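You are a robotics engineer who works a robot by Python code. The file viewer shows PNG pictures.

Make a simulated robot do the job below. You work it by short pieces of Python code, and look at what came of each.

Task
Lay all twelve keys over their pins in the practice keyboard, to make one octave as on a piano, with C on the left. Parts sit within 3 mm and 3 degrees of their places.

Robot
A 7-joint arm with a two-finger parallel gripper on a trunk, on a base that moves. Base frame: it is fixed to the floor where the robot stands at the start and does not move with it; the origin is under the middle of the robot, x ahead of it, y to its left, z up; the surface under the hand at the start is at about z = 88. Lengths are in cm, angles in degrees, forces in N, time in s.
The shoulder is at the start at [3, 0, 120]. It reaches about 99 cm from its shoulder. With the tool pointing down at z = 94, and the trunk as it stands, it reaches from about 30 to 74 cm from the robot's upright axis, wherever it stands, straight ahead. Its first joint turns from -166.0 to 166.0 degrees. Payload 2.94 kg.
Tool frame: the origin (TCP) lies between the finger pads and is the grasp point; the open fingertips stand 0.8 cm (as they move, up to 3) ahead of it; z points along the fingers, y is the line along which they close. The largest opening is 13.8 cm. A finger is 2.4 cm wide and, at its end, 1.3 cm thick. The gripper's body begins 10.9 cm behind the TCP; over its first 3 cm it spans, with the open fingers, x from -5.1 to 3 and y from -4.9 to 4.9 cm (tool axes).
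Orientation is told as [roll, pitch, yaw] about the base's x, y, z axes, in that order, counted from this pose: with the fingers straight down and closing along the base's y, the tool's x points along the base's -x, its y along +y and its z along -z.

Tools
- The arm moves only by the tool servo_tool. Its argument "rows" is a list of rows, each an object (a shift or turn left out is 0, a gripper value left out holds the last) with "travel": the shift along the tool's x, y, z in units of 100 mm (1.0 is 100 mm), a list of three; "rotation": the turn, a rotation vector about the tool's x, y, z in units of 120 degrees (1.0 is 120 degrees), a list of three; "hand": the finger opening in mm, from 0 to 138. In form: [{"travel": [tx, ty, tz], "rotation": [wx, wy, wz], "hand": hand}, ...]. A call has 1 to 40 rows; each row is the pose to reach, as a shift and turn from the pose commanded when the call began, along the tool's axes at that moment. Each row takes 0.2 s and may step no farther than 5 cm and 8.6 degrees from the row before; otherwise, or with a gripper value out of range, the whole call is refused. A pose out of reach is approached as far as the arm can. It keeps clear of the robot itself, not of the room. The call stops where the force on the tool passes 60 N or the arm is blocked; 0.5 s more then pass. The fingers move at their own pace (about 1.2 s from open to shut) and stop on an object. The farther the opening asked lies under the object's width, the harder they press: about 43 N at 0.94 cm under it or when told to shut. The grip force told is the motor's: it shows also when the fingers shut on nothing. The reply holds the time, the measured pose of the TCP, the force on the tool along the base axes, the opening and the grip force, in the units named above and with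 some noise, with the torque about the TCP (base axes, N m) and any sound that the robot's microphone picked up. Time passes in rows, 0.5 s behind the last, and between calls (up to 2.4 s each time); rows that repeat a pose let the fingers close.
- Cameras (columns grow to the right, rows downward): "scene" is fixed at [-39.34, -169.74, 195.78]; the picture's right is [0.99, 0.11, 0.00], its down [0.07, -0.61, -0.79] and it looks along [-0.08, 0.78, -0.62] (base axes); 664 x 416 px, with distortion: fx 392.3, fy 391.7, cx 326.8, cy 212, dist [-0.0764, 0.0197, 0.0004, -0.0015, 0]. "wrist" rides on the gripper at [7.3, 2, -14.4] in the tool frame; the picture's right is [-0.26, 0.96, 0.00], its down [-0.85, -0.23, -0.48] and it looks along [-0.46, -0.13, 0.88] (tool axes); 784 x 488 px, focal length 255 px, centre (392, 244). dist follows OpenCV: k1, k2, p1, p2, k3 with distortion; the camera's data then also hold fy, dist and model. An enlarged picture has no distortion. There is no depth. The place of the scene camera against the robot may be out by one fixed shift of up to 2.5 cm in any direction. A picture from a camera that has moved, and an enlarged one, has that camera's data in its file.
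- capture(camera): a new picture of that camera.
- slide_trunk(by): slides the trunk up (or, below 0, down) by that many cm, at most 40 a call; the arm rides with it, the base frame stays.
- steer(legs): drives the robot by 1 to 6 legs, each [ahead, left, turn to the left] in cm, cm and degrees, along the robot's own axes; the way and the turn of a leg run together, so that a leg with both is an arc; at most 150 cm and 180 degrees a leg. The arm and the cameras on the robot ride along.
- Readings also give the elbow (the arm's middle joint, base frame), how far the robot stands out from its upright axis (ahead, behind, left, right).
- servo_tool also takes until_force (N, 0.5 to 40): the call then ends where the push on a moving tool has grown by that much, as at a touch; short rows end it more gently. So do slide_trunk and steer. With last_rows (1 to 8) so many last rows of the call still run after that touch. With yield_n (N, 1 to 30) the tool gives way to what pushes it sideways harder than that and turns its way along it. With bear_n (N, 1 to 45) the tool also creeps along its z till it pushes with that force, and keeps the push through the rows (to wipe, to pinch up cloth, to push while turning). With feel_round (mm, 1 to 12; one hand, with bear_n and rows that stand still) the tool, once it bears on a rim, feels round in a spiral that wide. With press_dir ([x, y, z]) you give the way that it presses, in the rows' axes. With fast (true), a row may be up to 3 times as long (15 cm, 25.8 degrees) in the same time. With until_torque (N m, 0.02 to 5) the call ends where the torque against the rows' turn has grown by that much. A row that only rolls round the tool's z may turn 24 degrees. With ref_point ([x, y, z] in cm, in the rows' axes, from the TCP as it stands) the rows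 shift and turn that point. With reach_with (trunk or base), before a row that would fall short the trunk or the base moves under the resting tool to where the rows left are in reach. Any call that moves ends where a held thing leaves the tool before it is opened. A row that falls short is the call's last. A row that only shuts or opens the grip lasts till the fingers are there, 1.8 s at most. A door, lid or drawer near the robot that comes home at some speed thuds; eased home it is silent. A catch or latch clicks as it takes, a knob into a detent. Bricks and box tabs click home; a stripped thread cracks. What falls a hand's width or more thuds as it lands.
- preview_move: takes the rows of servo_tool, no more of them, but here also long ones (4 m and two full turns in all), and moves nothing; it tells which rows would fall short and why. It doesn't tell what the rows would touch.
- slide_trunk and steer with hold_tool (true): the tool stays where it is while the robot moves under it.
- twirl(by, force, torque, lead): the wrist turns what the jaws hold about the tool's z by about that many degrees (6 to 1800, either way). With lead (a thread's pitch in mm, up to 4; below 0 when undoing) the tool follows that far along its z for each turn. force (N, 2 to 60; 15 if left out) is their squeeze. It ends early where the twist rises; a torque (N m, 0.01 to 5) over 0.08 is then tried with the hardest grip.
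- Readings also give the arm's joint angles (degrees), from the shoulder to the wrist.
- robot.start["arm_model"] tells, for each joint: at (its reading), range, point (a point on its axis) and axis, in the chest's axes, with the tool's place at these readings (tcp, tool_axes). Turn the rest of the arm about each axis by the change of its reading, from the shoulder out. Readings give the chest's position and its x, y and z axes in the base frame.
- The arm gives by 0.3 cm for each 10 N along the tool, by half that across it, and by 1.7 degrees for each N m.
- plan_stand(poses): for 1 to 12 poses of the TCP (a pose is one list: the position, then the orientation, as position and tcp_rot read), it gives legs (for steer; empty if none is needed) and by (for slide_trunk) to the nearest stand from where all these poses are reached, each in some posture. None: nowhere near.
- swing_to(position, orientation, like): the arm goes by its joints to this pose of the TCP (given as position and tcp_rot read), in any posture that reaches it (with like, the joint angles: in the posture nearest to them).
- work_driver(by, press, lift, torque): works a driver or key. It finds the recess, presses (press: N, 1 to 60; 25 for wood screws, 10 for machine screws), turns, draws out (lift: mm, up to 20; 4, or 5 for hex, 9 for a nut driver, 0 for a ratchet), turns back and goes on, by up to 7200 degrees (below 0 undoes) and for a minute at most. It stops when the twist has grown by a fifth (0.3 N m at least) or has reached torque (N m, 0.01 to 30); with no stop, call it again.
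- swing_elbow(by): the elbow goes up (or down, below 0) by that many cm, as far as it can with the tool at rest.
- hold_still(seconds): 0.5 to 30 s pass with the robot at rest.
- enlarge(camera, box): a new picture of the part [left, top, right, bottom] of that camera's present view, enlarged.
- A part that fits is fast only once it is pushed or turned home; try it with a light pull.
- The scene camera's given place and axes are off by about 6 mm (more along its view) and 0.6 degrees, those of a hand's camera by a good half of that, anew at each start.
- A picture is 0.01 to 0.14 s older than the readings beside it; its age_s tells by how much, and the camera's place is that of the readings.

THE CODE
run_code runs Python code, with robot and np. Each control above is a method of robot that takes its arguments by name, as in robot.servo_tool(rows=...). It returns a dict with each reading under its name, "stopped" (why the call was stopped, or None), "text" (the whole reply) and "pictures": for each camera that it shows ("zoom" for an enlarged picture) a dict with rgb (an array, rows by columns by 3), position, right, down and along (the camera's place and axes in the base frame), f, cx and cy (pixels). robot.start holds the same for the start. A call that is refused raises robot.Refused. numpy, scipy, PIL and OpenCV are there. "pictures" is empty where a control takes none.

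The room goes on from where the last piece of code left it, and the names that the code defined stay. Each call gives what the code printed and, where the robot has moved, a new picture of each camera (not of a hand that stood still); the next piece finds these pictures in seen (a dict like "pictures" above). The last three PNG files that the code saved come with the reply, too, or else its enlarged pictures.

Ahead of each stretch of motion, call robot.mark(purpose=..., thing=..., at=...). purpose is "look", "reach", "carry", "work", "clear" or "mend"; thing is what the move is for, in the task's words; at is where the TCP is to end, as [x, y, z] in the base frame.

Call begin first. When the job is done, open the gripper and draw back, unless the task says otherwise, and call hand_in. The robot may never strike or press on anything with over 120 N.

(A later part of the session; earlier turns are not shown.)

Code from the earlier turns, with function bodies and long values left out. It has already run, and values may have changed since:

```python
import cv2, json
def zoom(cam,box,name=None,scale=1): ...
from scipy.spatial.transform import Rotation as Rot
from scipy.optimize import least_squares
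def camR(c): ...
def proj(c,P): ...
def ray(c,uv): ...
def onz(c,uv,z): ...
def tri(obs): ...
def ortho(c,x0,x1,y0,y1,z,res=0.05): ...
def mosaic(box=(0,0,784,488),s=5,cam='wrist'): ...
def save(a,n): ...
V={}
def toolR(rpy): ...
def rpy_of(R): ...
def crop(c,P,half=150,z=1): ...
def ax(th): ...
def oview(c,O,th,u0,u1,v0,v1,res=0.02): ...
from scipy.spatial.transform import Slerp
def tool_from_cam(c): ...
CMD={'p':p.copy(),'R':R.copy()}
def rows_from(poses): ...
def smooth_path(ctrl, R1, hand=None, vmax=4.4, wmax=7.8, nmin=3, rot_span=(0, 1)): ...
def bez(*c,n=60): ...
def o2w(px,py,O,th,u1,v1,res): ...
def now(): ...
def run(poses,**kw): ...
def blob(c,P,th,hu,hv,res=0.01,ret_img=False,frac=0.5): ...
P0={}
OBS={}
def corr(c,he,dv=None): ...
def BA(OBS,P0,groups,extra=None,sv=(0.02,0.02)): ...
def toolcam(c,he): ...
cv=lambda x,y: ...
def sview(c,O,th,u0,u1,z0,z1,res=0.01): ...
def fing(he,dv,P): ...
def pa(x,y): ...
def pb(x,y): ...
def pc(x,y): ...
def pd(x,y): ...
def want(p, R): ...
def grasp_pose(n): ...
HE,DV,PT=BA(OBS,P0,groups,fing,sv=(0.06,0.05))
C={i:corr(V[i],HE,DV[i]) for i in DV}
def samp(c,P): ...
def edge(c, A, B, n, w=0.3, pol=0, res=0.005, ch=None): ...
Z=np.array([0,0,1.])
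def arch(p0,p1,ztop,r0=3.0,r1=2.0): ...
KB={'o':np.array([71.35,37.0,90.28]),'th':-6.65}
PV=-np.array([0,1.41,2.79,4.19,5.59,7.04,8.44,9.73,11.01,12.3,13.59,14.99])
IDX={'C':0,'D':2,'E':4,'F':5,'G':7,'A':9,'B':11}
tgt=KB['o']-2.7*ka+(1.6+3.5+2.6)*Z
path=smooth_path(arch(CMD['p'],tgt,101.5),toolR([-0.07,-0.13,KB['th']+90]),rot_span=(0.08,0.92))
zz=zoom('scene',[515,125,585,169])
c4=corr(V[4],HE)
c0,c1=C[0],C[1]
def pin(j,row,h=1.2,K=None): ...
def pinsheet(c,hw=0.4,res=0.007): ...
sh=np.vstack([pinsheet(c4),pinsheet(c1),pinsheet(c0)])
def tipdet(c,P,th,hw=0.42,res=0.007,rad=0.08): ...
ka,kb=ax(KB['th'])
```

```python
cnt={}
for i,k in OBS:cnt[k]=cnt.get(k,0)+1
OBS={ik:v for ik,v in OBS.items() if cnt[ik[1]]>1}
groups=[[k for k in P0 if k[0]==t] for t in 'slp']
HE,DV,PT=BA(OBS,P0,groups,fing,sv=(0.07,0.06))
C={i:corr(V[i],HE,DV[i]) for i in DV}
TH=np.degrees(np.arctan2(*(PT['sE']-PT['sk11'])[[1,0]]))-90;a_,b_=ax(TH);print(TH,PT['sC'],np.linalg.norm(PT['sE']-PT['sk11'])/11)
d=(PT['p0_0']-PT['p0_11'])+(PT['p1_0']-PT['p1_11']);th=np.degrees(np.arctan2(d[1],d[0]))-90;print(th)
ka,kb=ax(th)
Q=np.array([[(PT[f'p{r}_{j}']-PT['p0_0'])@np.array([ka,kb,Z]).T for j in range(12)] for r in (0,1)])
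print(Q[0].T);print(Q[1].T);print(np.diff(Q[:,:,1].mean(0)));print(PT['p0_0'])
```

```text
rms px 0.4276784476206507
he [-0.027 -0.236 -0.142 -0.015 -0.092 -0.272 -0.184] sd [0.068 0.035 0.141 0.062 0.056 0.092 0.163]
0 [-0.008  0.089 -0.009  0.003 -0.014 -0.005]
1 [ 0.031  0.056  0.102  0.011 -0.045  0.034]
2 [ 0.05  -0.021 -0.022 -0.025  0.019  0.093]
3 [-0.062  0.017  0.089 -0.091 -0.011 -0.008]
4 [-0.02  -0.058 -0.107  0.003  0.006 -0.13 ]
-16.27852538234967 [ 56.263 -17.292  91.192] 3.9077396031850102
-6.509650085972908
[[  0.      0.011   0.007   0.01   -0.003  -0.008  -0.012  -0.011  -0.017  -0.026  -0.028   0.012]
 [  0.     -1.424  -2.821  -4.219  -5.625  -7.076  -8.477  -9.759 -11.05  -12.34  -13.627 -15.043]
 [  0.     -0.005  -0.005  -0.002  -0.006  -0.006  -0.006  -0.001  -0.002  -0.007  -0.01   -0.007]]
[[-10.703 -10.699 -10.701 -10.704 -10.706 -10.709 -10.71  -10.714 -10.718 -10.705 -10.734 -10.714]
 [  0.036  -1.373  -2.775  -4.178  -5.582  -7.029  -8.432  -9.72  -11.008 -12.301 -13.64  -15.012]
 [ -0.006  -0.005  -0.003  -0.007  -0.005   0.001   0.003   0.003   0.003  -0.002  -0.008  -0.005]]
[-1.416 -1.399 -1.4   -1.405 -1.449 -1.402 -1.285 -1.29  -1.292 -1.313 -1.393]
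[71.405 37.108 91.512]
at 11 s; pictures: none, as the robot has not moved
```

```python
PV=-np.r_[0,np.cumsum([1.4,1.4,1.4,1.4,1.45,1.4,1.2875,1.2875,1.2875,1.2875,1.4])]
KB={'o':PT['p0_0']-1.2*Z,'th':-6.71}
SC=3.9/(np.linalg.norm(PT['sE']-PT['sk11'])/11)
LET={n:np.r_[((PT['l'+n]-PT['s'+n])@np.array([a_,b_]).T)*SC,0.2] for n in 'CDEFGAB'}
print(LET,PT['lC'][2]-PT['sC'][2])
def Rz(t):return Rot.from_euler('z',t,degrees=True).as_matrix()
def fitpose(c,pts,uvs,o,R,sd=(.5,.5,.5,.1,.1,1),sp=0.7):
    pts=np.array(pts);uvs=np.array(uvs)
    def T(x):return o+x[:3],R@Rot.from_rotvec(np.radians(x[3:])).as_matrix()
    def f(x):
        oo,RR=T(x);return np.r_[((proj(c,oo+pts@RR.T)-uvs)/sp).ravel(),x/np.array(sd)]
    s=least_squares(f,np.zeros(6),loss='soft_l1',f_scale=2)
    return *T(s.x),np.sqrt(np.mean(s.fun[:-6]**2))*sp,s.x
def inimg(c,P,m=60):
    uv=proj(c,P);return m<uv[0]<3920-m and m<uv[1]<1700
def kb_pins(c,js,K=None):
    pts=[];uvs=[]
    for row in (0,1):
        for j in js:
            P=pin(j,row,K=K)
            if not inimg(c,P,25):continue
            uv,W,s=tipdet(c,P,KB['th'],hw=0.5)
            if s>0.48:pts.append([-10.7*row,PV[j],1.2]);uvs.append(uv)
    return pts,uvs
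def held_white(c,n,off=0.):
    R=c['tR']@toolR([0,0,90]).T;o=c['tp']+R@np.array([2.7,off,-3.52]);th=np.degrees(np.arctan2(R[1,0],R[0,0]))
    s=blob(c,o,th,0.6,0.45);l=blob(c,o+R@LET[n],th,1.3,1.05)
    print('  blobs',np.round(s[2],3),np.round(l[2],3),s[0],l[0])
    return fitpose(c,[[0,0,0],LET[n]],[s[0],l[0]],o,R,sd=(.5,.5,.5,.01,.01,2))
for i in (3,4):
    c=corr(V[i],HE);o,R,e,x=held_white(c,'C');print(i,o,e,x,c['tR'].T@(o-c['tp']))
pts,uvs=kb_pins(c,range(1,12));ko,kR,e,x=fitpose(c,pts,uvs,KB['o'],Rz(KB['th']));print(len(pts),ko,e,x)
print('slot in kb',kR.T@(o-ko),'bal',kR.T@(o+R@[-10.7,0,0]-ko),Rot.from_matrix(kR.T@R).as_euler('xyz',degrees=True))
```

```text
{'C': array([-16.687,  -0.348,   0.2  ]), 'D': array([-16.687,   0.058,   0.2  ]), 'E': array([-16.694,   0.556,   0.2  ]), 'F': array([-16.554,  -0.304,   0.2  ]), 'G': array([-16.711,  -0.067,   0.2  ]), 'A': array([-16.752,   0.128,   0.2  ]), 'B': array([-16.7  ,   0.512,   0.2  ])} 0.17955885959591456
  blobs [0.75  0.45  0.334] [1.51  1.39  0.876] [1796.39  1122.289] [2955.814  809.675]
3 [ 56.524 -17.362  91.111] 0.0023890547151295435 [-0.041 -0.156  0.024 -0.     0.     0.263] [ 0.161 -2.705  3.497]
  blobs [0.75  0.45  0.336] [1.51  1.4   0.883] [1796.454 1122.417] [2955.807  809.602]
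4 [71.356 36.955 94.574] 0.0023255527936156552 [-0.014 -0.158  0.022 -0.     0.     0.275] [ 0.159 -2.704  3.497]
18 [71.443 37.148 90.432] 0.10608041096750856 [ 0.038  0.04   0.121  0.031 -0.012  0.119]
slot in kb [-0.064 -0.199  4.141] bal [-10.764  -0.216   4.113] [ 0.185 -0.152  0.089]
at 11 s; pictures: none, as the robot has not moved
```

```python
def goal(c,o,R,ko,kR,j,h,dv=0.,du=0.,dyaw=0.):
    # commanded pose that brings the held key (o,R) to h above its seat
    og=ko+kR@np.array([du,PV[j]+dv,1.6+h]);Rg=kR@Rz(dyaw)
    dR=Rg@R.T;tp=og+dR@(c['tp']-o)
    return CMD['p']+tp-c['tp'],dR@CMD['R']
def line(p,R,n,hand=None):
    sl=Slerp([0,1],Rot.from_matrix([CMD['R'],R]))
    return [(CMD['p']+(p-CMD['p'])*f,sl(f).as_matrix(),hand) for f in np.linspace(0,1,n+1)[1:]]
NV=[4]
def look(box=(250,0,660,280)):
    NV[0]+=1;V[NV[0]]=mosaic(box);return corr(V[NV[0]],HE)
def report(o,R,ko,kR,j):
    q=np.array([0,PV[j],1.6]);print('  ERR slot',kR.T@(o-ko)-q,'bal',kR.T@(o+R@[-10.7,0,0]-ko)-q+[10.7,0,0],'rpy',Rot.from_matrix(kR.T@R).as_euler('xyz',degrees=True))
p,Rr=goal(c,o,R,ko,kR,0,1.5)
r=run(line(p,Rr,3))
c=look();o,R,e,x=held_white(c,'C');pts,uvs=kb_pins(c,range(1,12));ko,kR,e,x=fitpose(c,pts,uvs,KB['o'],Rz(KB['th']));print(len(pts),ko,e,x);report(o,R,ko,kR,0)
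save(cv2.resize(c['rgb'][0:1400,1250:3300],None,fx=.4,fy=.4,interpolation=cv2.INTER_AREA),'o.png')
```

```text
t 12.4 cmd [68.766 37.518 96.945] [ 0.082  0.055 83.26 ] | cam->  [68.908 37.544 96.922] [-0.097 -0.143 83.235] | read [68.75, 37.58, 96.77] [0.0, -0.2, 83.1] F [0.5, 0.0, -0.6] T [-0.01, -0.04, 0.02] w 1.06 g 42.3 [("joints allow a turn about the tool's z of", [260.0, -130.0])]
  blobs [0.75  0.45  0.336] [1.51 1.4  0.88] [1796.443 1122.399] [2955.699  809.617]
17 [71.482 37.032 90.399] 0.1370164627398715 [ 0.077 -0.076  0.087  0.046 -0.038  0.127]
  ERR slot [0.096 0.057 1.428] bal [0.096 0.04  1.417] rpy [ 0.097 -0.06   0.093]
at 12 s; pictures: scene, wrist, o.png
```

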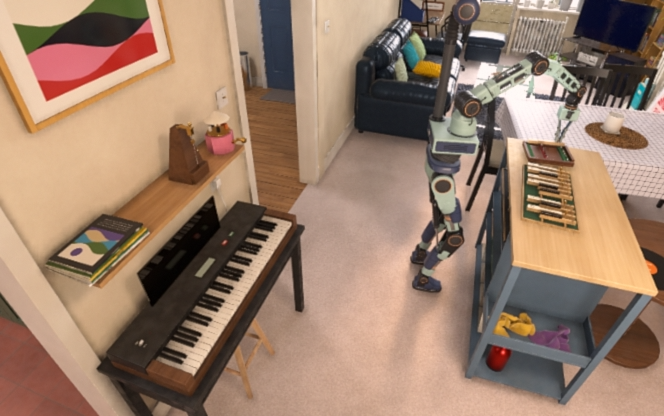

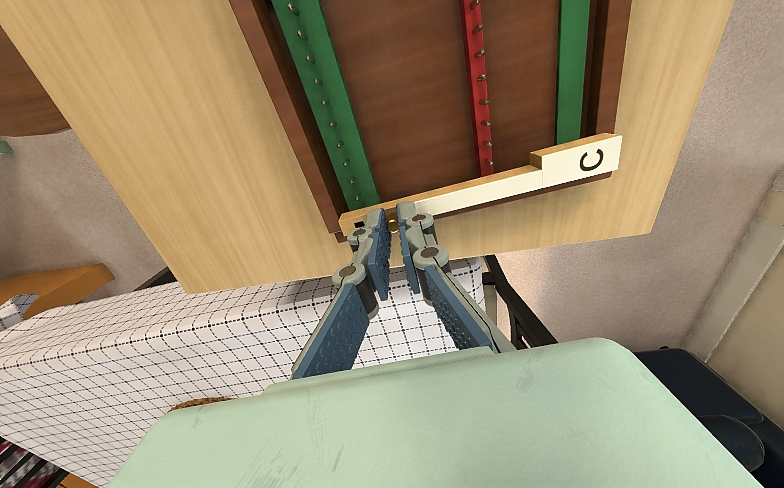

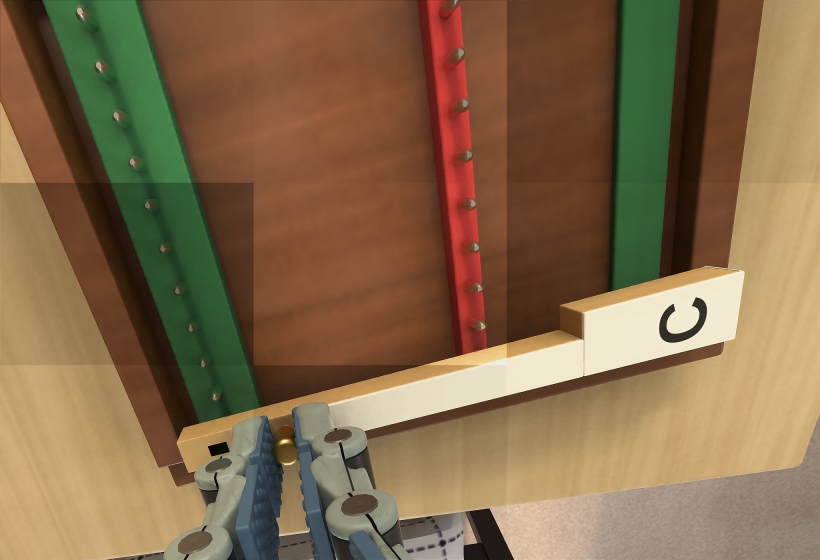

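```python
p1,Rr=goal(c,o,R,ko,kR,0,1.1,dv=0.02,du=0.03)
p2=p1-1.1*Z
r=run([(p1,Rr,None),(p1-0.35*Z,Rr,None),(p1-0.75*Z,Rr,None),(p2,Rr,None)],until_force=6)
c=look();o,R,e,x=held_white(c,'C');pts,uvs=kb_pins(c,range(1,12));ko,kR,e,x=fitpose(c,pts,uvs,KB['o'],Rz(KB['th']));print(len(pts),ko,e,x);report(o,R,ko,kR,0)
save(cv2.resize(c['rgb'][500:1400,1450:3300],None,fx=.7,fy=.7,interpolation=cv2.INTER_AREA),'o.png')
zz=zoom('scene',[515,125,585,169]);save(zz['rgb'],'s.png')
```

```text
t 13.6 cmd [68.702 37.499 95.519] [ 0.142  0.152 83.168] | cam->  [68.803 37.63  95.658] [ 0.228  0.506 83.19 ] | read [68.81, 37.47, 95.56] [0.2, 0.4, 83.3] F [-0.4, 0.2, -0.4] T [0.0, -0.06, 0.05] w 1.06 g 42.8 [("joints allow a turn about the tool's z of", [270.0, -130.0])]
  blobs [0.75  0.45  0.318] [1.52  1.39  0.883] [1795.874 1123.036] [2956.062  809.629]
14 [71.344 37.155 90.493] 0.12964220504754317 [-0.061  0.048  0.182  0.015 -0.027  0.086]
  ERR slot [ 0.119 -0.019  0.075] bal [ 0.12  -0.039  0.123] rpy [-0.52   0.258  0.107]
at 14 s; pictures: scene, wrist, o.png, s.png
```

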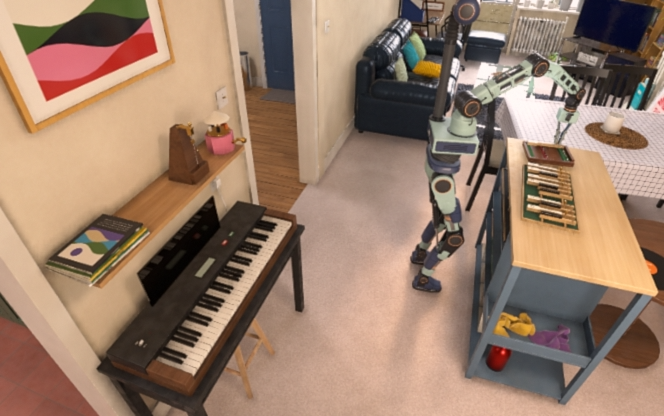

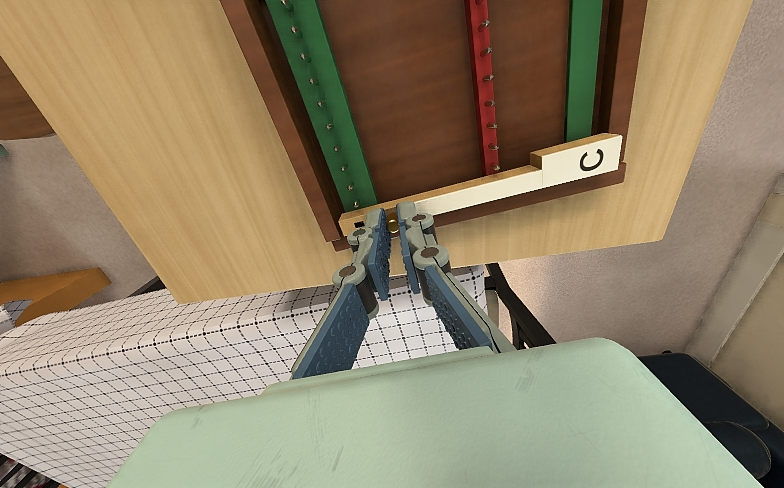

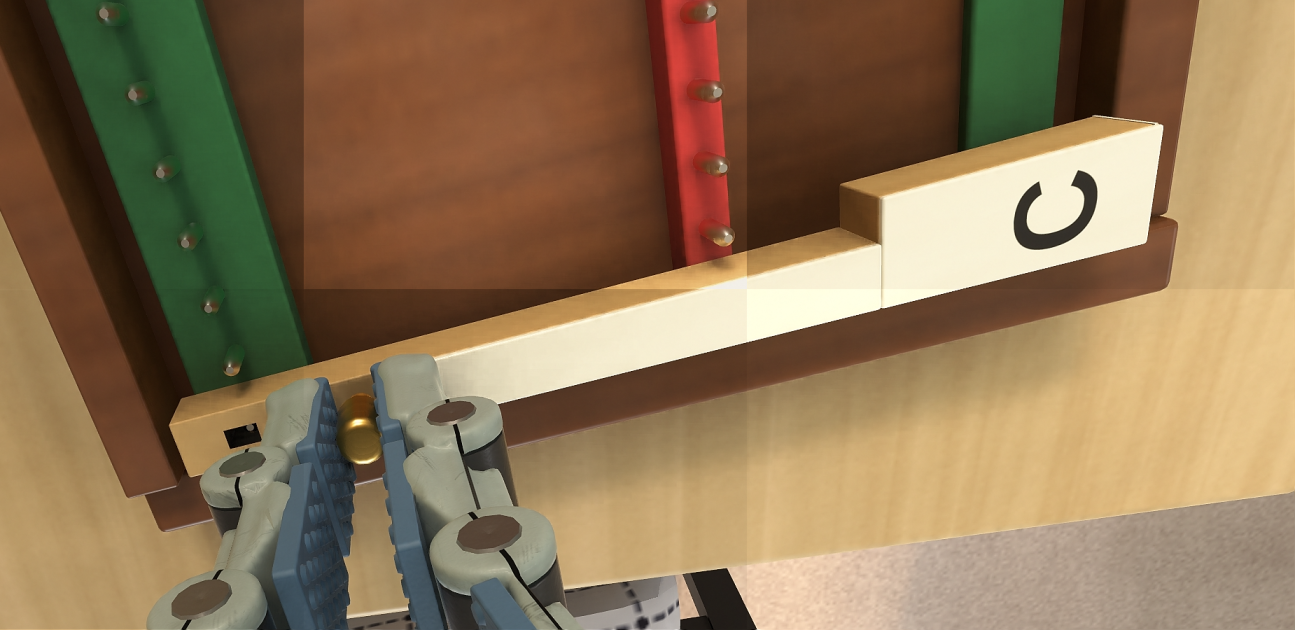

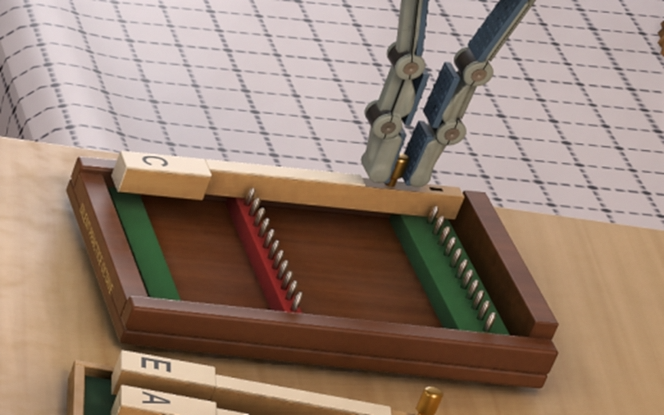

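```python
def release_and_reach(prev,n,pg,Rg,hand=24,open_hand=22,dz=0.08,ztop=99.5):
    robot.mark(purpose='clear',thing=prev,at=[CMD['p'][0],CMD['p'][1],ztop])
    p=CMD['p']-dz*Z
    run(([(p,CMD['R'],None)] if dz>0 else [])+[(p,CMD['R'],open_hand)])
    robot.mark(purpose='reach',thing=n,at=np.asarray(pg).tolist())
    path=smooth_path(arch(CMD['p'],pg+0.5*Z,ztop,r0=2.2,r1=2.0),Rg,rot_span=(0.1,0.9))
    path=[(q[0],q[1],hand if i>1 else None) for i,q in enumerate(path)]
    r=run(path+[(pg,Rg,None),(pg,Rg,0)])
    return r
def seat(j,h,u=-2.7,off=0.,gz=3.5,dv=0.):
    ka,kb=ax(KB['th']);return KB['o']+(PV[j]+dv-off)*kb+u*ka+(1.6+gz+h)*Z
KB={'o':np.array([71.42,37.11,90.42]),'th':-6.6}
pg,Rg=grasp_pose('D');pg[2]=94.6
pp=smooth_path(arch(CMD['p'],pg+0.5*Z,99.5,r0=2.2,r1=2.0),Rg,rot_span=(0.1,0.9))
for q in pp:print(q[0])
print(robot.preview_move(rows=rows_from(pp))['text'])
```

```text
[68.702 37.499 96.242]
[68.59  37.102 98.302]
[67.678 33.853 99.406]
[66.507 29.679 99.5  ]
[65.335 25.503 99.5  ]
[64.164 21.327 99.5  ]
[62.992 17.15  99.5  ]
[61.82  12.974 99.5  ]
[60.648  8.798 99.5  ]
[59.476  4.621 99.5  ]
[58.304  0.445 99.5  ]
[57.132 -3.731 99.5  ]
[55.96  -7.908 99.5  ]
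[ 54.788 -12.084  99.5  ]
[ 53.617 -16.26   99.5  ]
[ 52.445 -20.437  99.5  ]
[ 51.274 -24.608  99.365]
[ 50.412 -27.679  97.977]
[ 50.385 -27.777  95.823]
[ 50.385 -27.777  95.1  ]
every row is in reach
at 14 s; pictures: scene, wrist
```

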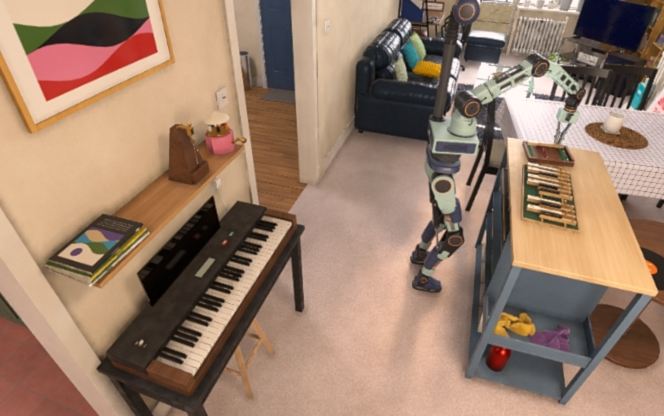

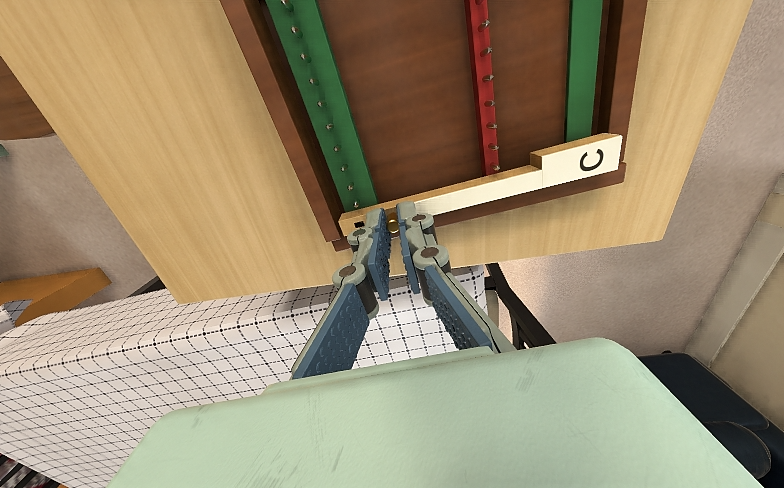

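```python
def smooth_path(ctrl,R1,hand=None,vmax=4.6,wmax=7.8,nmin=3,rot_span=(0,1),zw=1.8):
    P=np.array(ctrl,float);Wt=np.array([1,1,zw]);s=np.r_[0,np.cumsum(np.linalg.norm(np.diff(P,axis=0)*Wt,axis=1))];L=s[-1]
    sh=np.r_[0,np.cumsum(np.linalg.norm(np.diff(P[:,:2],axis=0),axis=1))]
    sl=Slerp([0,1],Rot.from_matrix([CMD['R'],R1]))
    for n in range(nmin,39):
        k=np.arange(n)+0.5;ra=min(3.0,n/2)
        v=np.minimum(1,np.minimum(k,n-k)/ra);f=np.cumsum(v)/v.sum();f[-1]=1
        pts=np.stack([np.interp(f*L,s,P[:,i]) for i in range(3)],1)
        g=np.clip(np.interp(f*L,s,sh)/sh[-1],0,1) if sh[-1]>3 else f
        Rs=sl(np.r_[0,g])
        st=np.linalg.norm(np.diff(np.vstack([P[0],pts]),axis=0)*Wt,axis=1).max()
        an=np.degrees((Rs[:-1].inv()*Rs[1:]).magnitude()).max()
        if st<=vmax and an<=wmax:break
    return [(pts[i],Rs[i+1].as_matrix(),hand) for i in range(n)]
r=release_and_reach('C key','D key',pg,Rg)
c=look();o,R,e,x=held_white(c,'D');print(o-PT['sD'],x)
save(cv2.resize(c['rgb'][500:1400,1450:3300],None,fx=.5,fy=.5,interpolation=cv2.INTER_AREA),'o.png')
zz=zoom('scene',[515,125,585,169]);save(zz['rgb'],'s.png')
```

```text
t 14.2 cmd [68.702 37.499 95.439] [ 0.142  0.152 83.168] | cam->  [68.8   37.617 95.668] [ 0.206  0.512 83.179] | read [68.81, 37.46, 95.57] [0.2, 0.4, 83.3] F [0.5, -0.1, 0.3] T [0.01, -0.01, 0.0] w 2.18 g 0.0 [("joints allow a turn about the tool's z of", [270.0, -130.0])]
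t 19.6 cmd [ 50.385 -27.777  94.6  ] [ 0.     0.    73.721] | cam->  [ 50.491 -27.887  94.721] [ 0.2    0.013 73.755] | read [50.25, -27.85, 94.6] [0.2, 0.1, 73.7] F [-0.4, 0.6, -1.0] T [0.0, -0.01, -0.01] w 1.05 g 42.8 [("joints allow a turn about the tool's z of", [330.0, -70.0])]
  blobs [0.76  0.35  0.196] [1.47  1.32  1.102] [1799.374 1133.981] [2948.878  864.352]
[ 0.127 -0.074  0.021] [ 0.033  0.031  0.024 -0.     0.    -0.239]
at 20 s; pictures: scene, wrist, o.png, s.png
```

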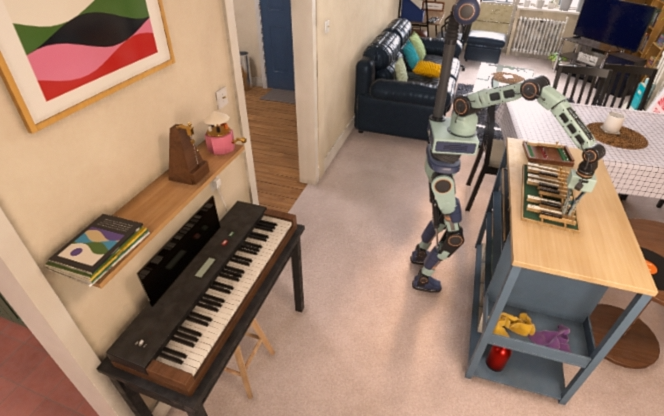

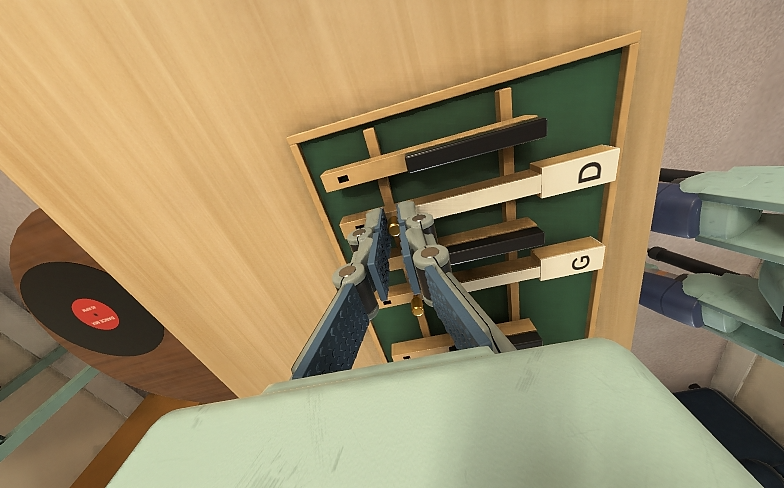

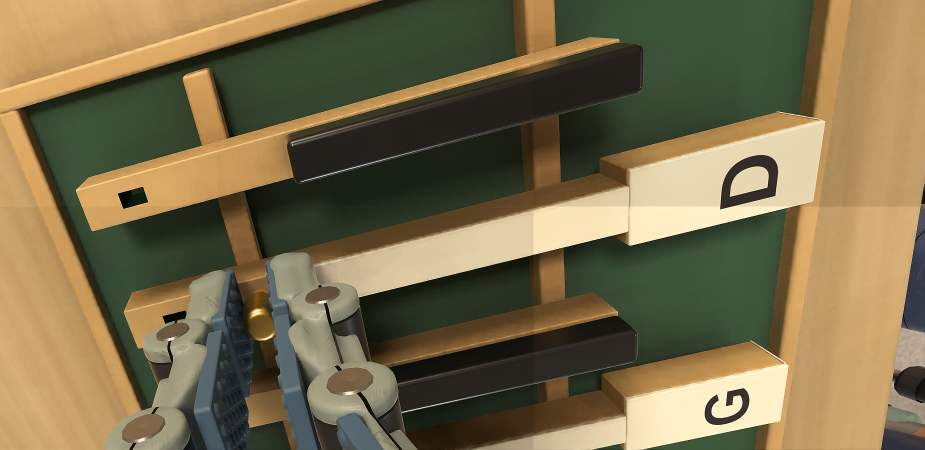

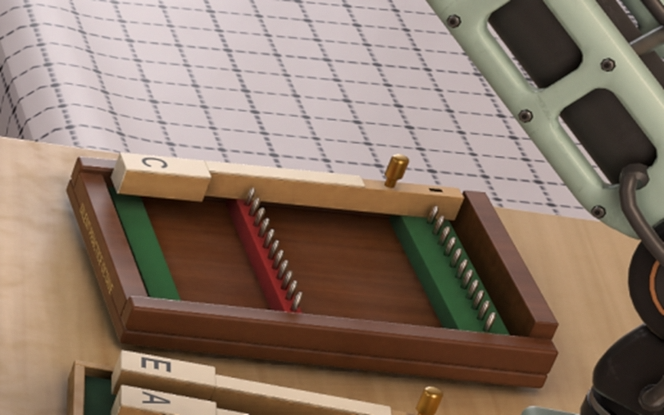

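```python
HC={'C':-.45,'D':0,'E':.45,'F':-.45,'G':-.1125,'A':.1125,'B':.45}
HW={n:(0.5625 if n in 'GA' else 0.675) for n in HC}
IV=0.175
def white_edges(n):
    w=HW[n];h=HC[n];bl=(-.3,0,1);E=[]
    for u0,u1 in((-8,-6.6),(-10.5,-8.5),(-12.6,-11)):
        E+=[('sr',(u0,-w,IV),(u1,-w,IV),(0,-1,0),-1,bl),('sl',(u0,w,IV),(u1,w,IV),(0,1,0),-1,bl),('sb',(u0,-w,-1.6),(u1,-w,-1.6),(0,-1,0),-1,(0,1,0))]
    E+=[('hl',(-18,h+1.125,IV),(-14.5,h+1.125,IV),(0,1,0),-1,bl),('hr',(-18,h-1.125,IV),(-14.5,h-1.125,IV),(0,-1,0),-1,bl),
        ('hf',(-18.5,h-.8,IV),(-18.5,h+.8,IV),(-1,0,0),-1,bl),
        ('tb',(-0.6,-w,-1.6),(0.9,-w,-1.6),(0,-1,0),-1,(1,0,0)),('te',(1.5,-w+.1,0),(1.5,-.1,0),(1,0,0),-1,(1,1,0)),
        ('slr',(-.2,-.225,0),(.3,-.225,0),(0,-1,0),1,(1,1,0)),('sle',(.375,-.19,0),(.375,-.05,0),(1,0,0),1,(1,1,0))]
    return E
def meas_edges(c,o,R,E,w=0.2):
    out=[]
    for nm,A,B,nn,pol,ch in E:
        A,B,nn=map(lambda x:np.array(x,float),(A,B,nn))
        s,g=edge(c,o+R@A,o+R@B,R@nn,w,pol,ch=ch)
        out.append((nm,A,B,proj(c,o+R@((A+B)/2+s*nn)),s,g))
    return out
for i,n in((3,'C'),(4,'C'),(5,'C'),(7,'D')):
    c=corr(V[i],HE);o,R,e,x=held_white(c,n)
    print(' '.join(f'{m[0]}:{m[4]:.3f}({m[5]:.0f})' for m in meas_edges(c,o,R,white_edges(n))))
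```

```text
blobs [0.75  0.45  0.334] [1.51  1.39  0.876] [1796.39  1122.289] [2955.814  809.675]
sr:0.052(6) sl:-0.013(12) sb:-0.017(3) sr:0.050(6) sl:-0.014(12) sb:-0.018(3) sr:0.048(7) sl:-0.014(12) sb:-0.017(1) hl:-0.011(13) hr:0.036(8) hf:-0.007(12) tb:-0.013(6) te:-0.011(30) slr:-0.001(35) sle:-0.001(42)
  blobs [0.75  0.45  0.336] [1.51  1.4   0.883] [1796.454 1122.417] [2955.807  809.602]
sr:0.050(8) sl:-0.013(13) sb:-0.015(13) sr:0.049(8) sl:-0.013(14) sb:-0.017(14) sr:0.048(9) sl:-0.012(16) sb:-0.018(14) hl:-0.011(14) hr:0.038(10) hf:-0.004(11) tb:-0.012(17) te:-0.012(20) slr:-0.000(35) sle:-0.001(42)
  blobs [0.75  0.45  0.336] [1.51 1.4  0.88] [1796.443 1122.399] [2955.699  809.617]
sr:0.050(9) sl:-0.012(16) sb:-0.016(14) sr:0.051(8) sl:-0.013(16) sb:-0.016(19) sr:0.048(9) sl:-0.013(17) sb:-0.018(16) hl:-0.012(17) hr:0.038(10) hf:-0.005(11) tb:-0.012(16) te:-0.011(22) slr:-0.000(39) sle:-0.000(42)
  blobs [0.76  0.35  0.196] [1.47  1.32  1.102] [1799.374 1133.981] [2948.878  864.352]
sr:-0.036(5) sl:0.032(13) sb:-0.062(2) sr:-0.026(5) sl:0.019(13) sb:-0.051(2) sr:-0.013(5) sl:0.006(14) sb:-0.039(1) hl:-0.021(14) hr:0.048(8) hf:-0.016(10) tb:-0.100(6) te:-0.018(28) slr:-0.090(39) sle:-0.010(24)
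at 20 s; pictures: none, as the robot has not moved
```

```python
def white_edges(n,slot=True):
    w=HW[n]-.013;h=HC[n];hh=1.112;bl=(-.3,0,1);E=[]
    for u0,u1 in((-8,-6.8),(-10.5,-8.5),(-12.3,-11)):
        E+=[('sr',(u0,-w,0),(u1,-w,0),(0,-1,0),-1,bl),('sl',(u0,w,IV),(u1,w,IV),(0,1,0),-1,bl),('sb',(u0,-w,-1.6),(u1,-w,-1.6),(0,-1,0),-1,(0,1,0))]
    E+=[('hl',(-18,h+hh,IV),(-14.5,h+hh,IV),(0,1,0),-1,bl),('hr',(-18,h-hh,0),(-14.5,h-hh,0),(0,-1,0),-1,bl),
        ('hf',(-18.495,h-.8,IV),(-18.495,h+.8,IV),(-1,0,0),-1,bl),
        ('tb',(-0.6,-w,-1.6),(0.9,-w,-1.6),(0,-1,0),-1,(1,0,0)),('te',(1.489,-w+.1,0),(1.489,-.2,0),(1,0,0),-1,(1,1,0))]
    if slot:E+=[('slr',(-.1,-.225,0),(.3,-.225,0),(0,-1,0),1,(1,1,0))]
    return E
def fit_edges(c,o,R,E,pts=(),uvs=(),sd=(.5,.5,.5,.15,.15,2),ws=(0.3,0.1),verbose=True,gmin=2.5):
    o0,R0_=o.copy(),R.copy();x=np.zeros(6)
    def T(x):return o0+R0_@x[:3],R0_@Rot.from_rotvec(np.radians(x[3:])).as_matrix()
    for w in ws:
        M=[m for m in meas_edges(c,*T(x),E,w) if m[5]>gmin]
        A=np.array([m[1] for m in M]);B=np.array([m[2] for m in M]);U=np.array([m[3] for m in M])
        def f(x):
            oo,RR=T(x);a=proj(c,oo+A@RR.T);b=proj(c,oo+B@RR.T);d=b-a;d/=np.linalg.norm(d,axis=1)[:,None]
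            r=d[:,0]*(U-a)[:,1]-d[:,1]*(U-a)[:,0]
            rp=(proj(c,oo+np.array(pts)@RR.T)-np.array(uvs)).ravel() if len(pts) else []
            return np.r_[np.r_[r,rp]/0.5,x/np.array(sd)]
        s=least_squares(f,x,loss='soft_l1',f_scale=1.5);s=least_squares(f,s.x,loss='cauchy',f_scale=2);x=s.x
    if verbose:print('   edges',' '.join(f'{m[0]}:{r*.5:.1f}' for m,r in zip(M,s.fun)),'x',x)
    return T(x)
def held_white(c,n,off=0.):
    R=c['tR']@toolR([0,0,90]).T;o=c['tp']+R@np.array([2.7,off,-3.5]);th=np.degrees(np.arctan2(R[1,0],R[0,0]))
    l=blob(c,o+R@LET[n],th,1.3,1.05)
    pu=([LET[n]],[l[0]]) if l is not None else ((),())
    return fit_edges(c,o,R,white_edges(n,off<0.2),*pu,sd=(.03,.5,.5,.25,.25,2))
def kb_fit(c,js):
    pts,uvs=kb_pins(c,js);ko,kR,e,x=fitpose(c,pts,uvs,KB['o'],Rz(KB['th']),sd=(.15,.15,.12,.06,.06,.1),sp=0.4);print('   kb',len(pts),ko,round(e,2),x);return ko,kR
def pic(c,sc=.55):save(cv2.resize(c['rgb'][300:1400,1400:3300],None,fx=sc,fy=sc,interpolation=cv2.INTER_AREA),'o.png')
def carry(n,j,c,o,R,h=2.3,dv=-0.12,ztop=101.0):
    ko,kR=KB['o'],Rz(KB['th']);og=ko+kR@np.array([0,PV[j]+dv,1.6+h]);dR=kR@R.T
    p=og+dR@(c['tp']-o);Rr=dR@c['tR']
    robot.mark(purpose='carry',thing=n,at=(p-h*Z).tolist())
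    return run(smooth_path(arch(CMD['p'],p,ztop),Rr))
held_white(corr(V[4],HE),'C')
c=corr(V[7],HE);o,R=held_white(c,'D')
r=carry('D key',2,c,o,R)
c=look();o,R=held_white(c,'D');ko,kR=kb_fit(c,range(3,12));report(o,R,ko,kR,2);pic(c)
```

```text
edges sr:0.1 sl:0.0 sb:-0.1 sr:0.0 sl:0.1 sb:-0.1 sr:-0.1 sl:0.1 sb:-0.1 hl:0.1 hr:-0.1 hf:-0.0 tb:0.1 te:0.0 slr:-0.1 x [ 0.002 -0.16   0.005  0.053 -0.013  0.258]
   edges sr:-2.6 sl:0.2 sr:-2.8 sl:0.2 sr:0.2 sl:0.2 hl:0.2 hr:-0.0 hf:0.1 tb:0.0 te:0.1 slr:0.0 x [ 0.009  0.125  0.013 -0.107 -0.123  0.034]
t 24.1 cmd [68.386 34.391 97.813] [ 0.123 -0.106 83.366] | cam->  [68.421 34.403 98.011] [ 0.006 -0.242 83.267] | read [68.34, 34.52, 97.97] [0.0, -0.4, 83.1] F [-0.4, 0.3, -0.1] T [0.03, -0.04, 0.01] w 1.05 g 42.5 [("joints allow a turn about the tool's z of", [270.0, -130.0])]
   edges sr:0.0 sl:0.1 sb:-0.1 sr:0.0 sl:0.1 sb:-0.0 sr:-0.0 sl:0.1 sb:-0.1 hl:0.3 hr:-0.1 hf:0.1 tb:0.1 te:0.1 slr:-0.1 x [ 0.006  0.121  0.017 -0.002 -0.119  0.022]
   kb 17 [71.364 36.947 90.42 ] 0.13 [-0.056 -0.163  0.     0.009 -0.03   0.041]
  ERR slot [0.075 0.065 2.509] bal [0.075 0.093 2.493] rpy [ 0.231 -0.083 -0.152]
at 24 s; pictures: scene, wrist, o.png
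```

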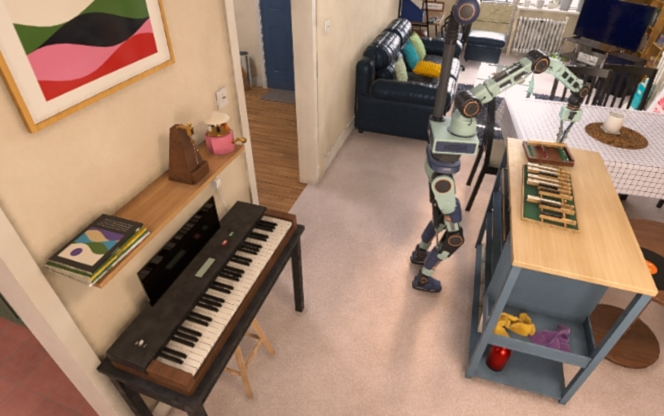

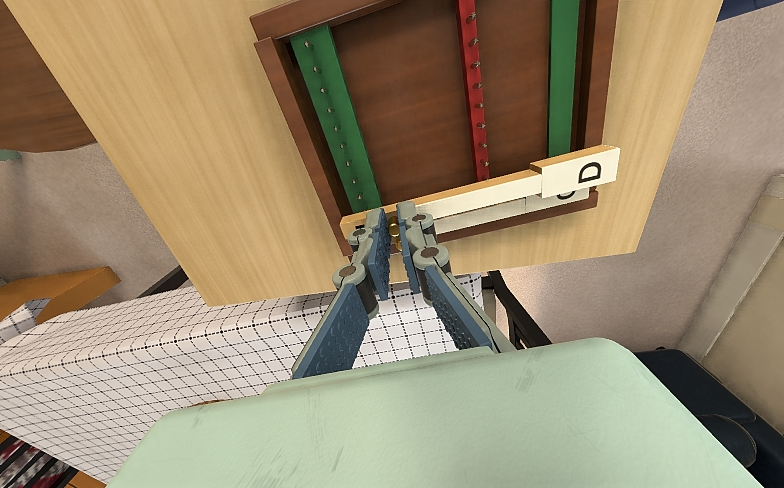

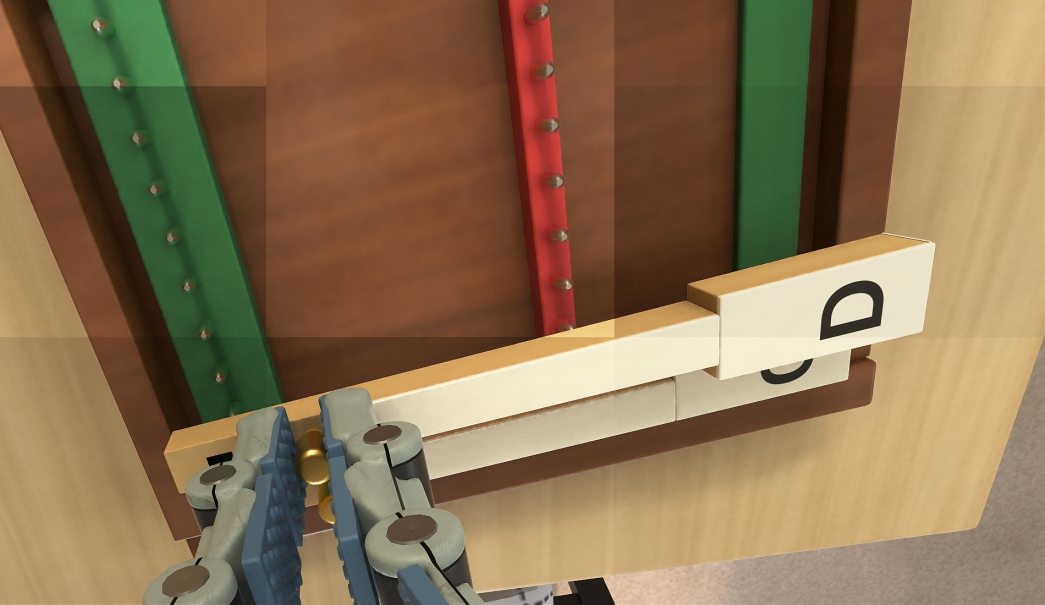

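```python
def err(o,R,ko,kR,j):
    q=np.array([0,PV[j],1.6]);return kR.T@(o-ko)-q,kR.T@(o+R@[-10.7,0,0]-ko)-q+[10.7,0,0]
def measure(n,j,off=0.):
    global c,o,R,ko,kR
    c=look();o,R=held_white(c,n,off);ko,kR=kb_fit(c,range(j+1,12));report(o,R,ko,kR,j);pic(c)
    return err(o,R,ko,kR,j)
def lower(n,j,off=0.):
    p,Rr=goal(c,o,R,ko,kR,j,1.5,dv=-0.05,dyaw=0.12)
    r=run([(p+0.55*Z,Rr,None),(p+0.25*Z,Rr,None),(p,Rr,None)],until_force=4)
    es,eb=measure(n,j,off)
    if r['stopped'] or max(abs(es[1]),abs(eb[1]))>0.2 or abs(es[0])>0.25: print('check');return False
    p1,Rr=goal(c,o,R,ko,kR,j,1.2,dv=-0.01)
    r=run([(p1,Rr,None),(p1-0.35*Z,Rr,None),(p1-0.8*Z,Rr,None),(p1-1.27*Z,Rr,None)],until_force=5)
    es,eb=measure(n,j,off)
    zz=zoom('scene',[515,125,585,169]);save(zz['rgb'],'s.png')
    return es[2]<0.2 and eb[2]<0.25
print(lower('D',2))
```

```text
t 25.1 cmd [68.304 34.287 96.808] [ 0.206  0.125 83.638] | cam->  [68.379 34.367 96.885] [ 0.205  0.221 83.746] | read [68.31, 34.22, 96.93] [0.4, 0.2, 83.7] F [0.5, -0.1, -0.1] T [0.0, 0.0, 0.03] w 1.05 g 43.3 [("joints allow a turn about the tool's z of", [270.0, -130.0])]
   edges sr:0.1 sl:-0.0 sb:-0.0 sr:0.1 sl:0.0 sb:-0.0 sr:0.0 sl:0.0 sb:-0.1 hl:0.3 hr:-0.0 hf:0.0 tb:0.1 te:0.0 slr:-0.1 x [ 0.008  0.123  0.014 -0.013 -0.11   0.026]
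   kb 17 [71.356 37.096 90.358] 0.15 [-0.064 -0.014 -0.062  0.073 -0.034  0.04 ]
  ERR slot [ 0.052 -0.124  1.434] bal [ 0.052 -0.186  1.459] rpy [-0.307  0.129  0.331]
t 26.3 cmd [68.257 34.404 95.297] [ 0.078 -0.182 83.307] | cam->  [68.366 34.395 95.557] [ 0.251 -0.124 83.354] | read [68.29, 34.46, 95.5] [0.3, -0.2, 83.3] F [-1.3, -0.3, 3.4] T [-0.01, 0.01, 0.03] w 1.05 g 42.9 [("joints allow a turn about the tool's z of", [270.0, -130.0])]
   edges sr:0.1 sl:-0.0 sb:0.0 sr:0.1 sl:0.0 sb:0.0 sr:0.0 sl:0.1 sb:-0.1 hl:0.6 hr:-0.1 hf:0.1 tb:0.1 te:0.1 slr:-0.2 x [ 0.009  0.119  0.02  -0.08  -0.174  0.046]
   kb 16 [71.381 36.98  90.465] 1.67 [-0.039 -0.13   0.045  0.022 -0.027  0.099]
  ERR slot [-0.008  0.011  0.002] bal [-0.008  0.029  0.021] rpy [ 0.023  0.104 -0.099]
True
at 26 s; pictures: scene, wrist, o.png, s.png
```

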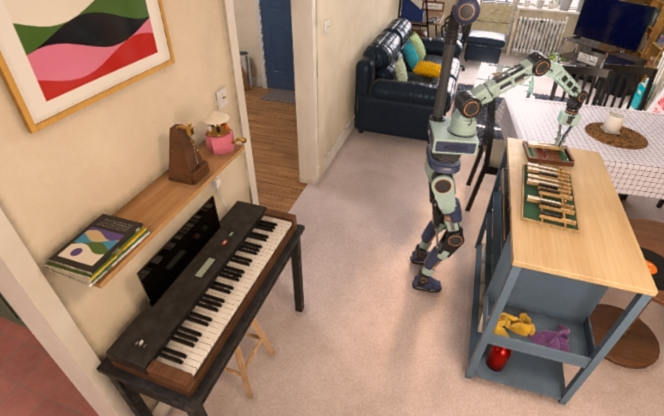

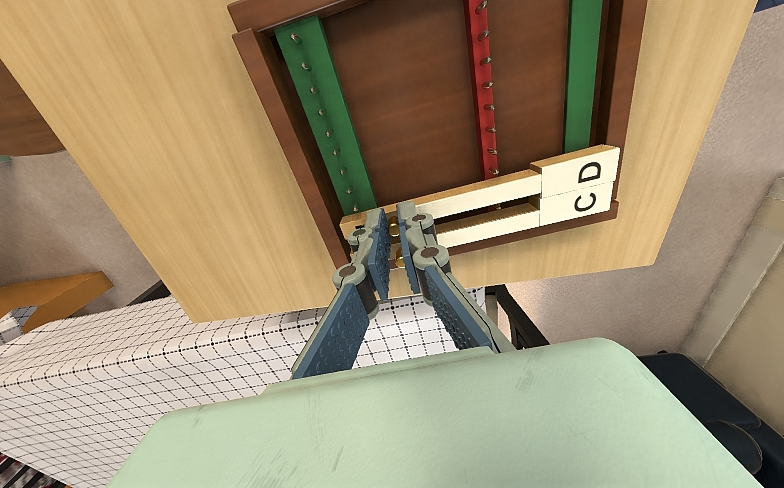

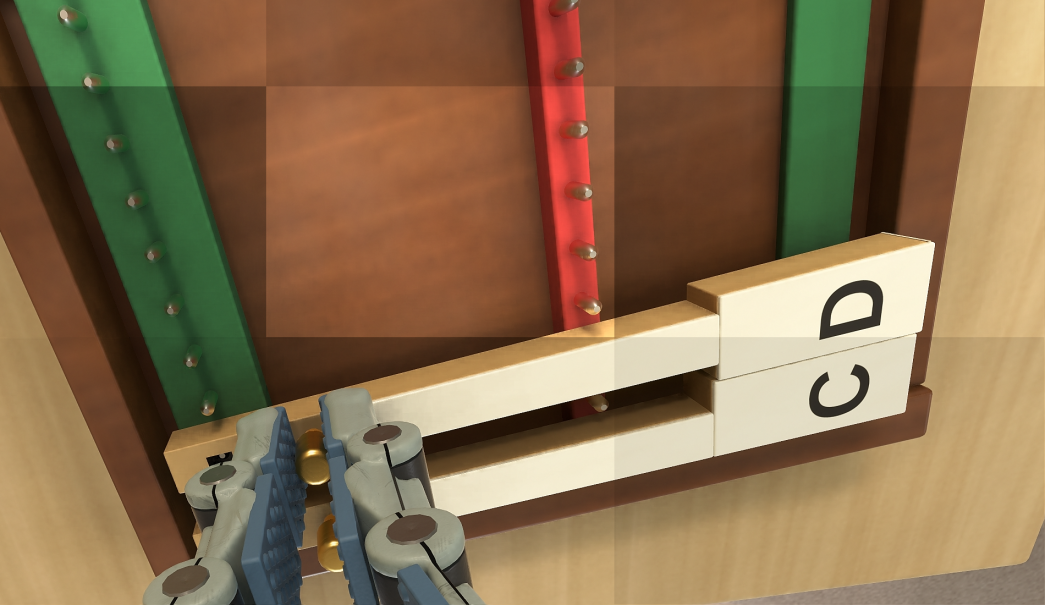

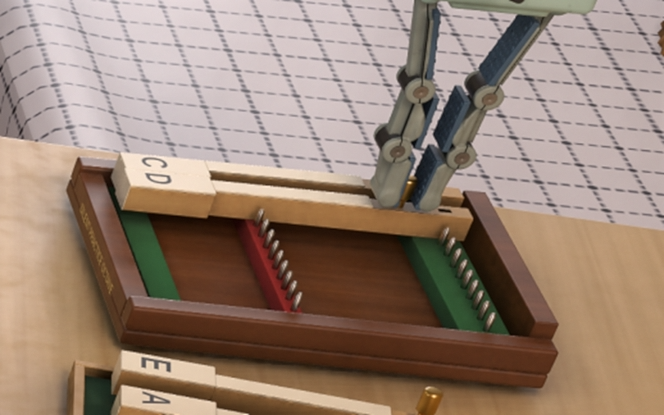

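```python
KB={'o':np.array([71.38,37.04,90.42]),'th':-6.55}
def fetch(prev,n,off=0.):
    global c,o,R
    j=IDX[n];pg,Rg=grasp_pose(n);pg[2]=94.6;pg=pg-(off-0.1)*b_
    r=release_and_reach(prev+' key',n+' key',pg,Rg,dz=0)
    c=look();o,R=held_white(c,n,off);pic(c)
    assert 0.95<r['width']<1.15 and r['stopped'] is None
    r=carry(n+' key',j,c,o,R,h=2.25,dv=-0.08)
    return measure(n,j,off)
fetch('D','E')
```

```text
t 27.1 cmd [68.257 34.404 95.297] [ 0.078 -0.182 83.307] | cam->  [68.389 34.564 95.283] [-0.212 -0.276 83.247] | read [68.23, 34.38, 95.19] [-0.1, -0.3, 83.3] F [-0.5, -0.6, -0.3] T [-0.02, 0.02, 0.02] w 2.13 g 0.1 [('mean force', [-0.1, -0.04, 1.47]), ("joints allow a turn about the tool's z of", [270.0, -130.0])]
t 30.8 cmd [61.369  9.819 94.6  ] [ 0.     0.    73.721] | cam->  [61.405  9.759 94.769] [-0.174  0.295 73.893] | read [61.45, 9.89, 94.8] [-0.1, 0.2, 73.9] F [-0.2, 0.7, -0.3] T [0.03, -0.02, 0.02] w 1.03 g 42.4 [("joints allow a turn about the tool's z of", [300.0, -130.0])]
   edges sr:0.3 sl:0.0 sb:-0.1 sr:0.0 sl:0.1 sb:-0.2 sr:0.1 sl:0.1 hl:0.1 hr:-0.1 hf:-0.2 tb:-0.0 te:0.0 slr:-0.1 x [ 0.002 -0.13  -0.013  0.109  0.123 -0.147]
t 33.5 cmd [68.055 31.835 97.777] [-0.123  0.109 83.597] | cam->  [68.232 32.21  97.786] [-0.17   0.314 83.48 ] | read [68.04, 32.17, 97.75] [-0.2, 0.2, 83.4] F [0.1, -0.3, -1.0] T [0.01, -0.03, 0.01] w 1.03 g 42.8 [("joints allow a turn about the tool's z of", [270.0, -130.0])]
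   edges sr:0.1 sl:0.1 sb:-0.1 sr:0.1 sl:0.1 sb:-0.1 sr:0.1 sl:0.2 sb:-0.1 hl:0.4 hr:0.0 hf:-0.2 tb:-0.0 te:0.0 slr:-0.1 x [ 0.003 -0.126 -0.02   0.068  0.136 -0.139]
   kb 14 [71.487 37.09  90.419] 0.1 [ 0.107  0.05  -0.001  0.017 -0.024 -0.001]
  ERR slot [0.039 0.239 2.258] bal [0.039 0.259 2.256] rpy [-0.263 -0.01  -0.107]
at 33 s; pictures: scene, wrist, o.png
```

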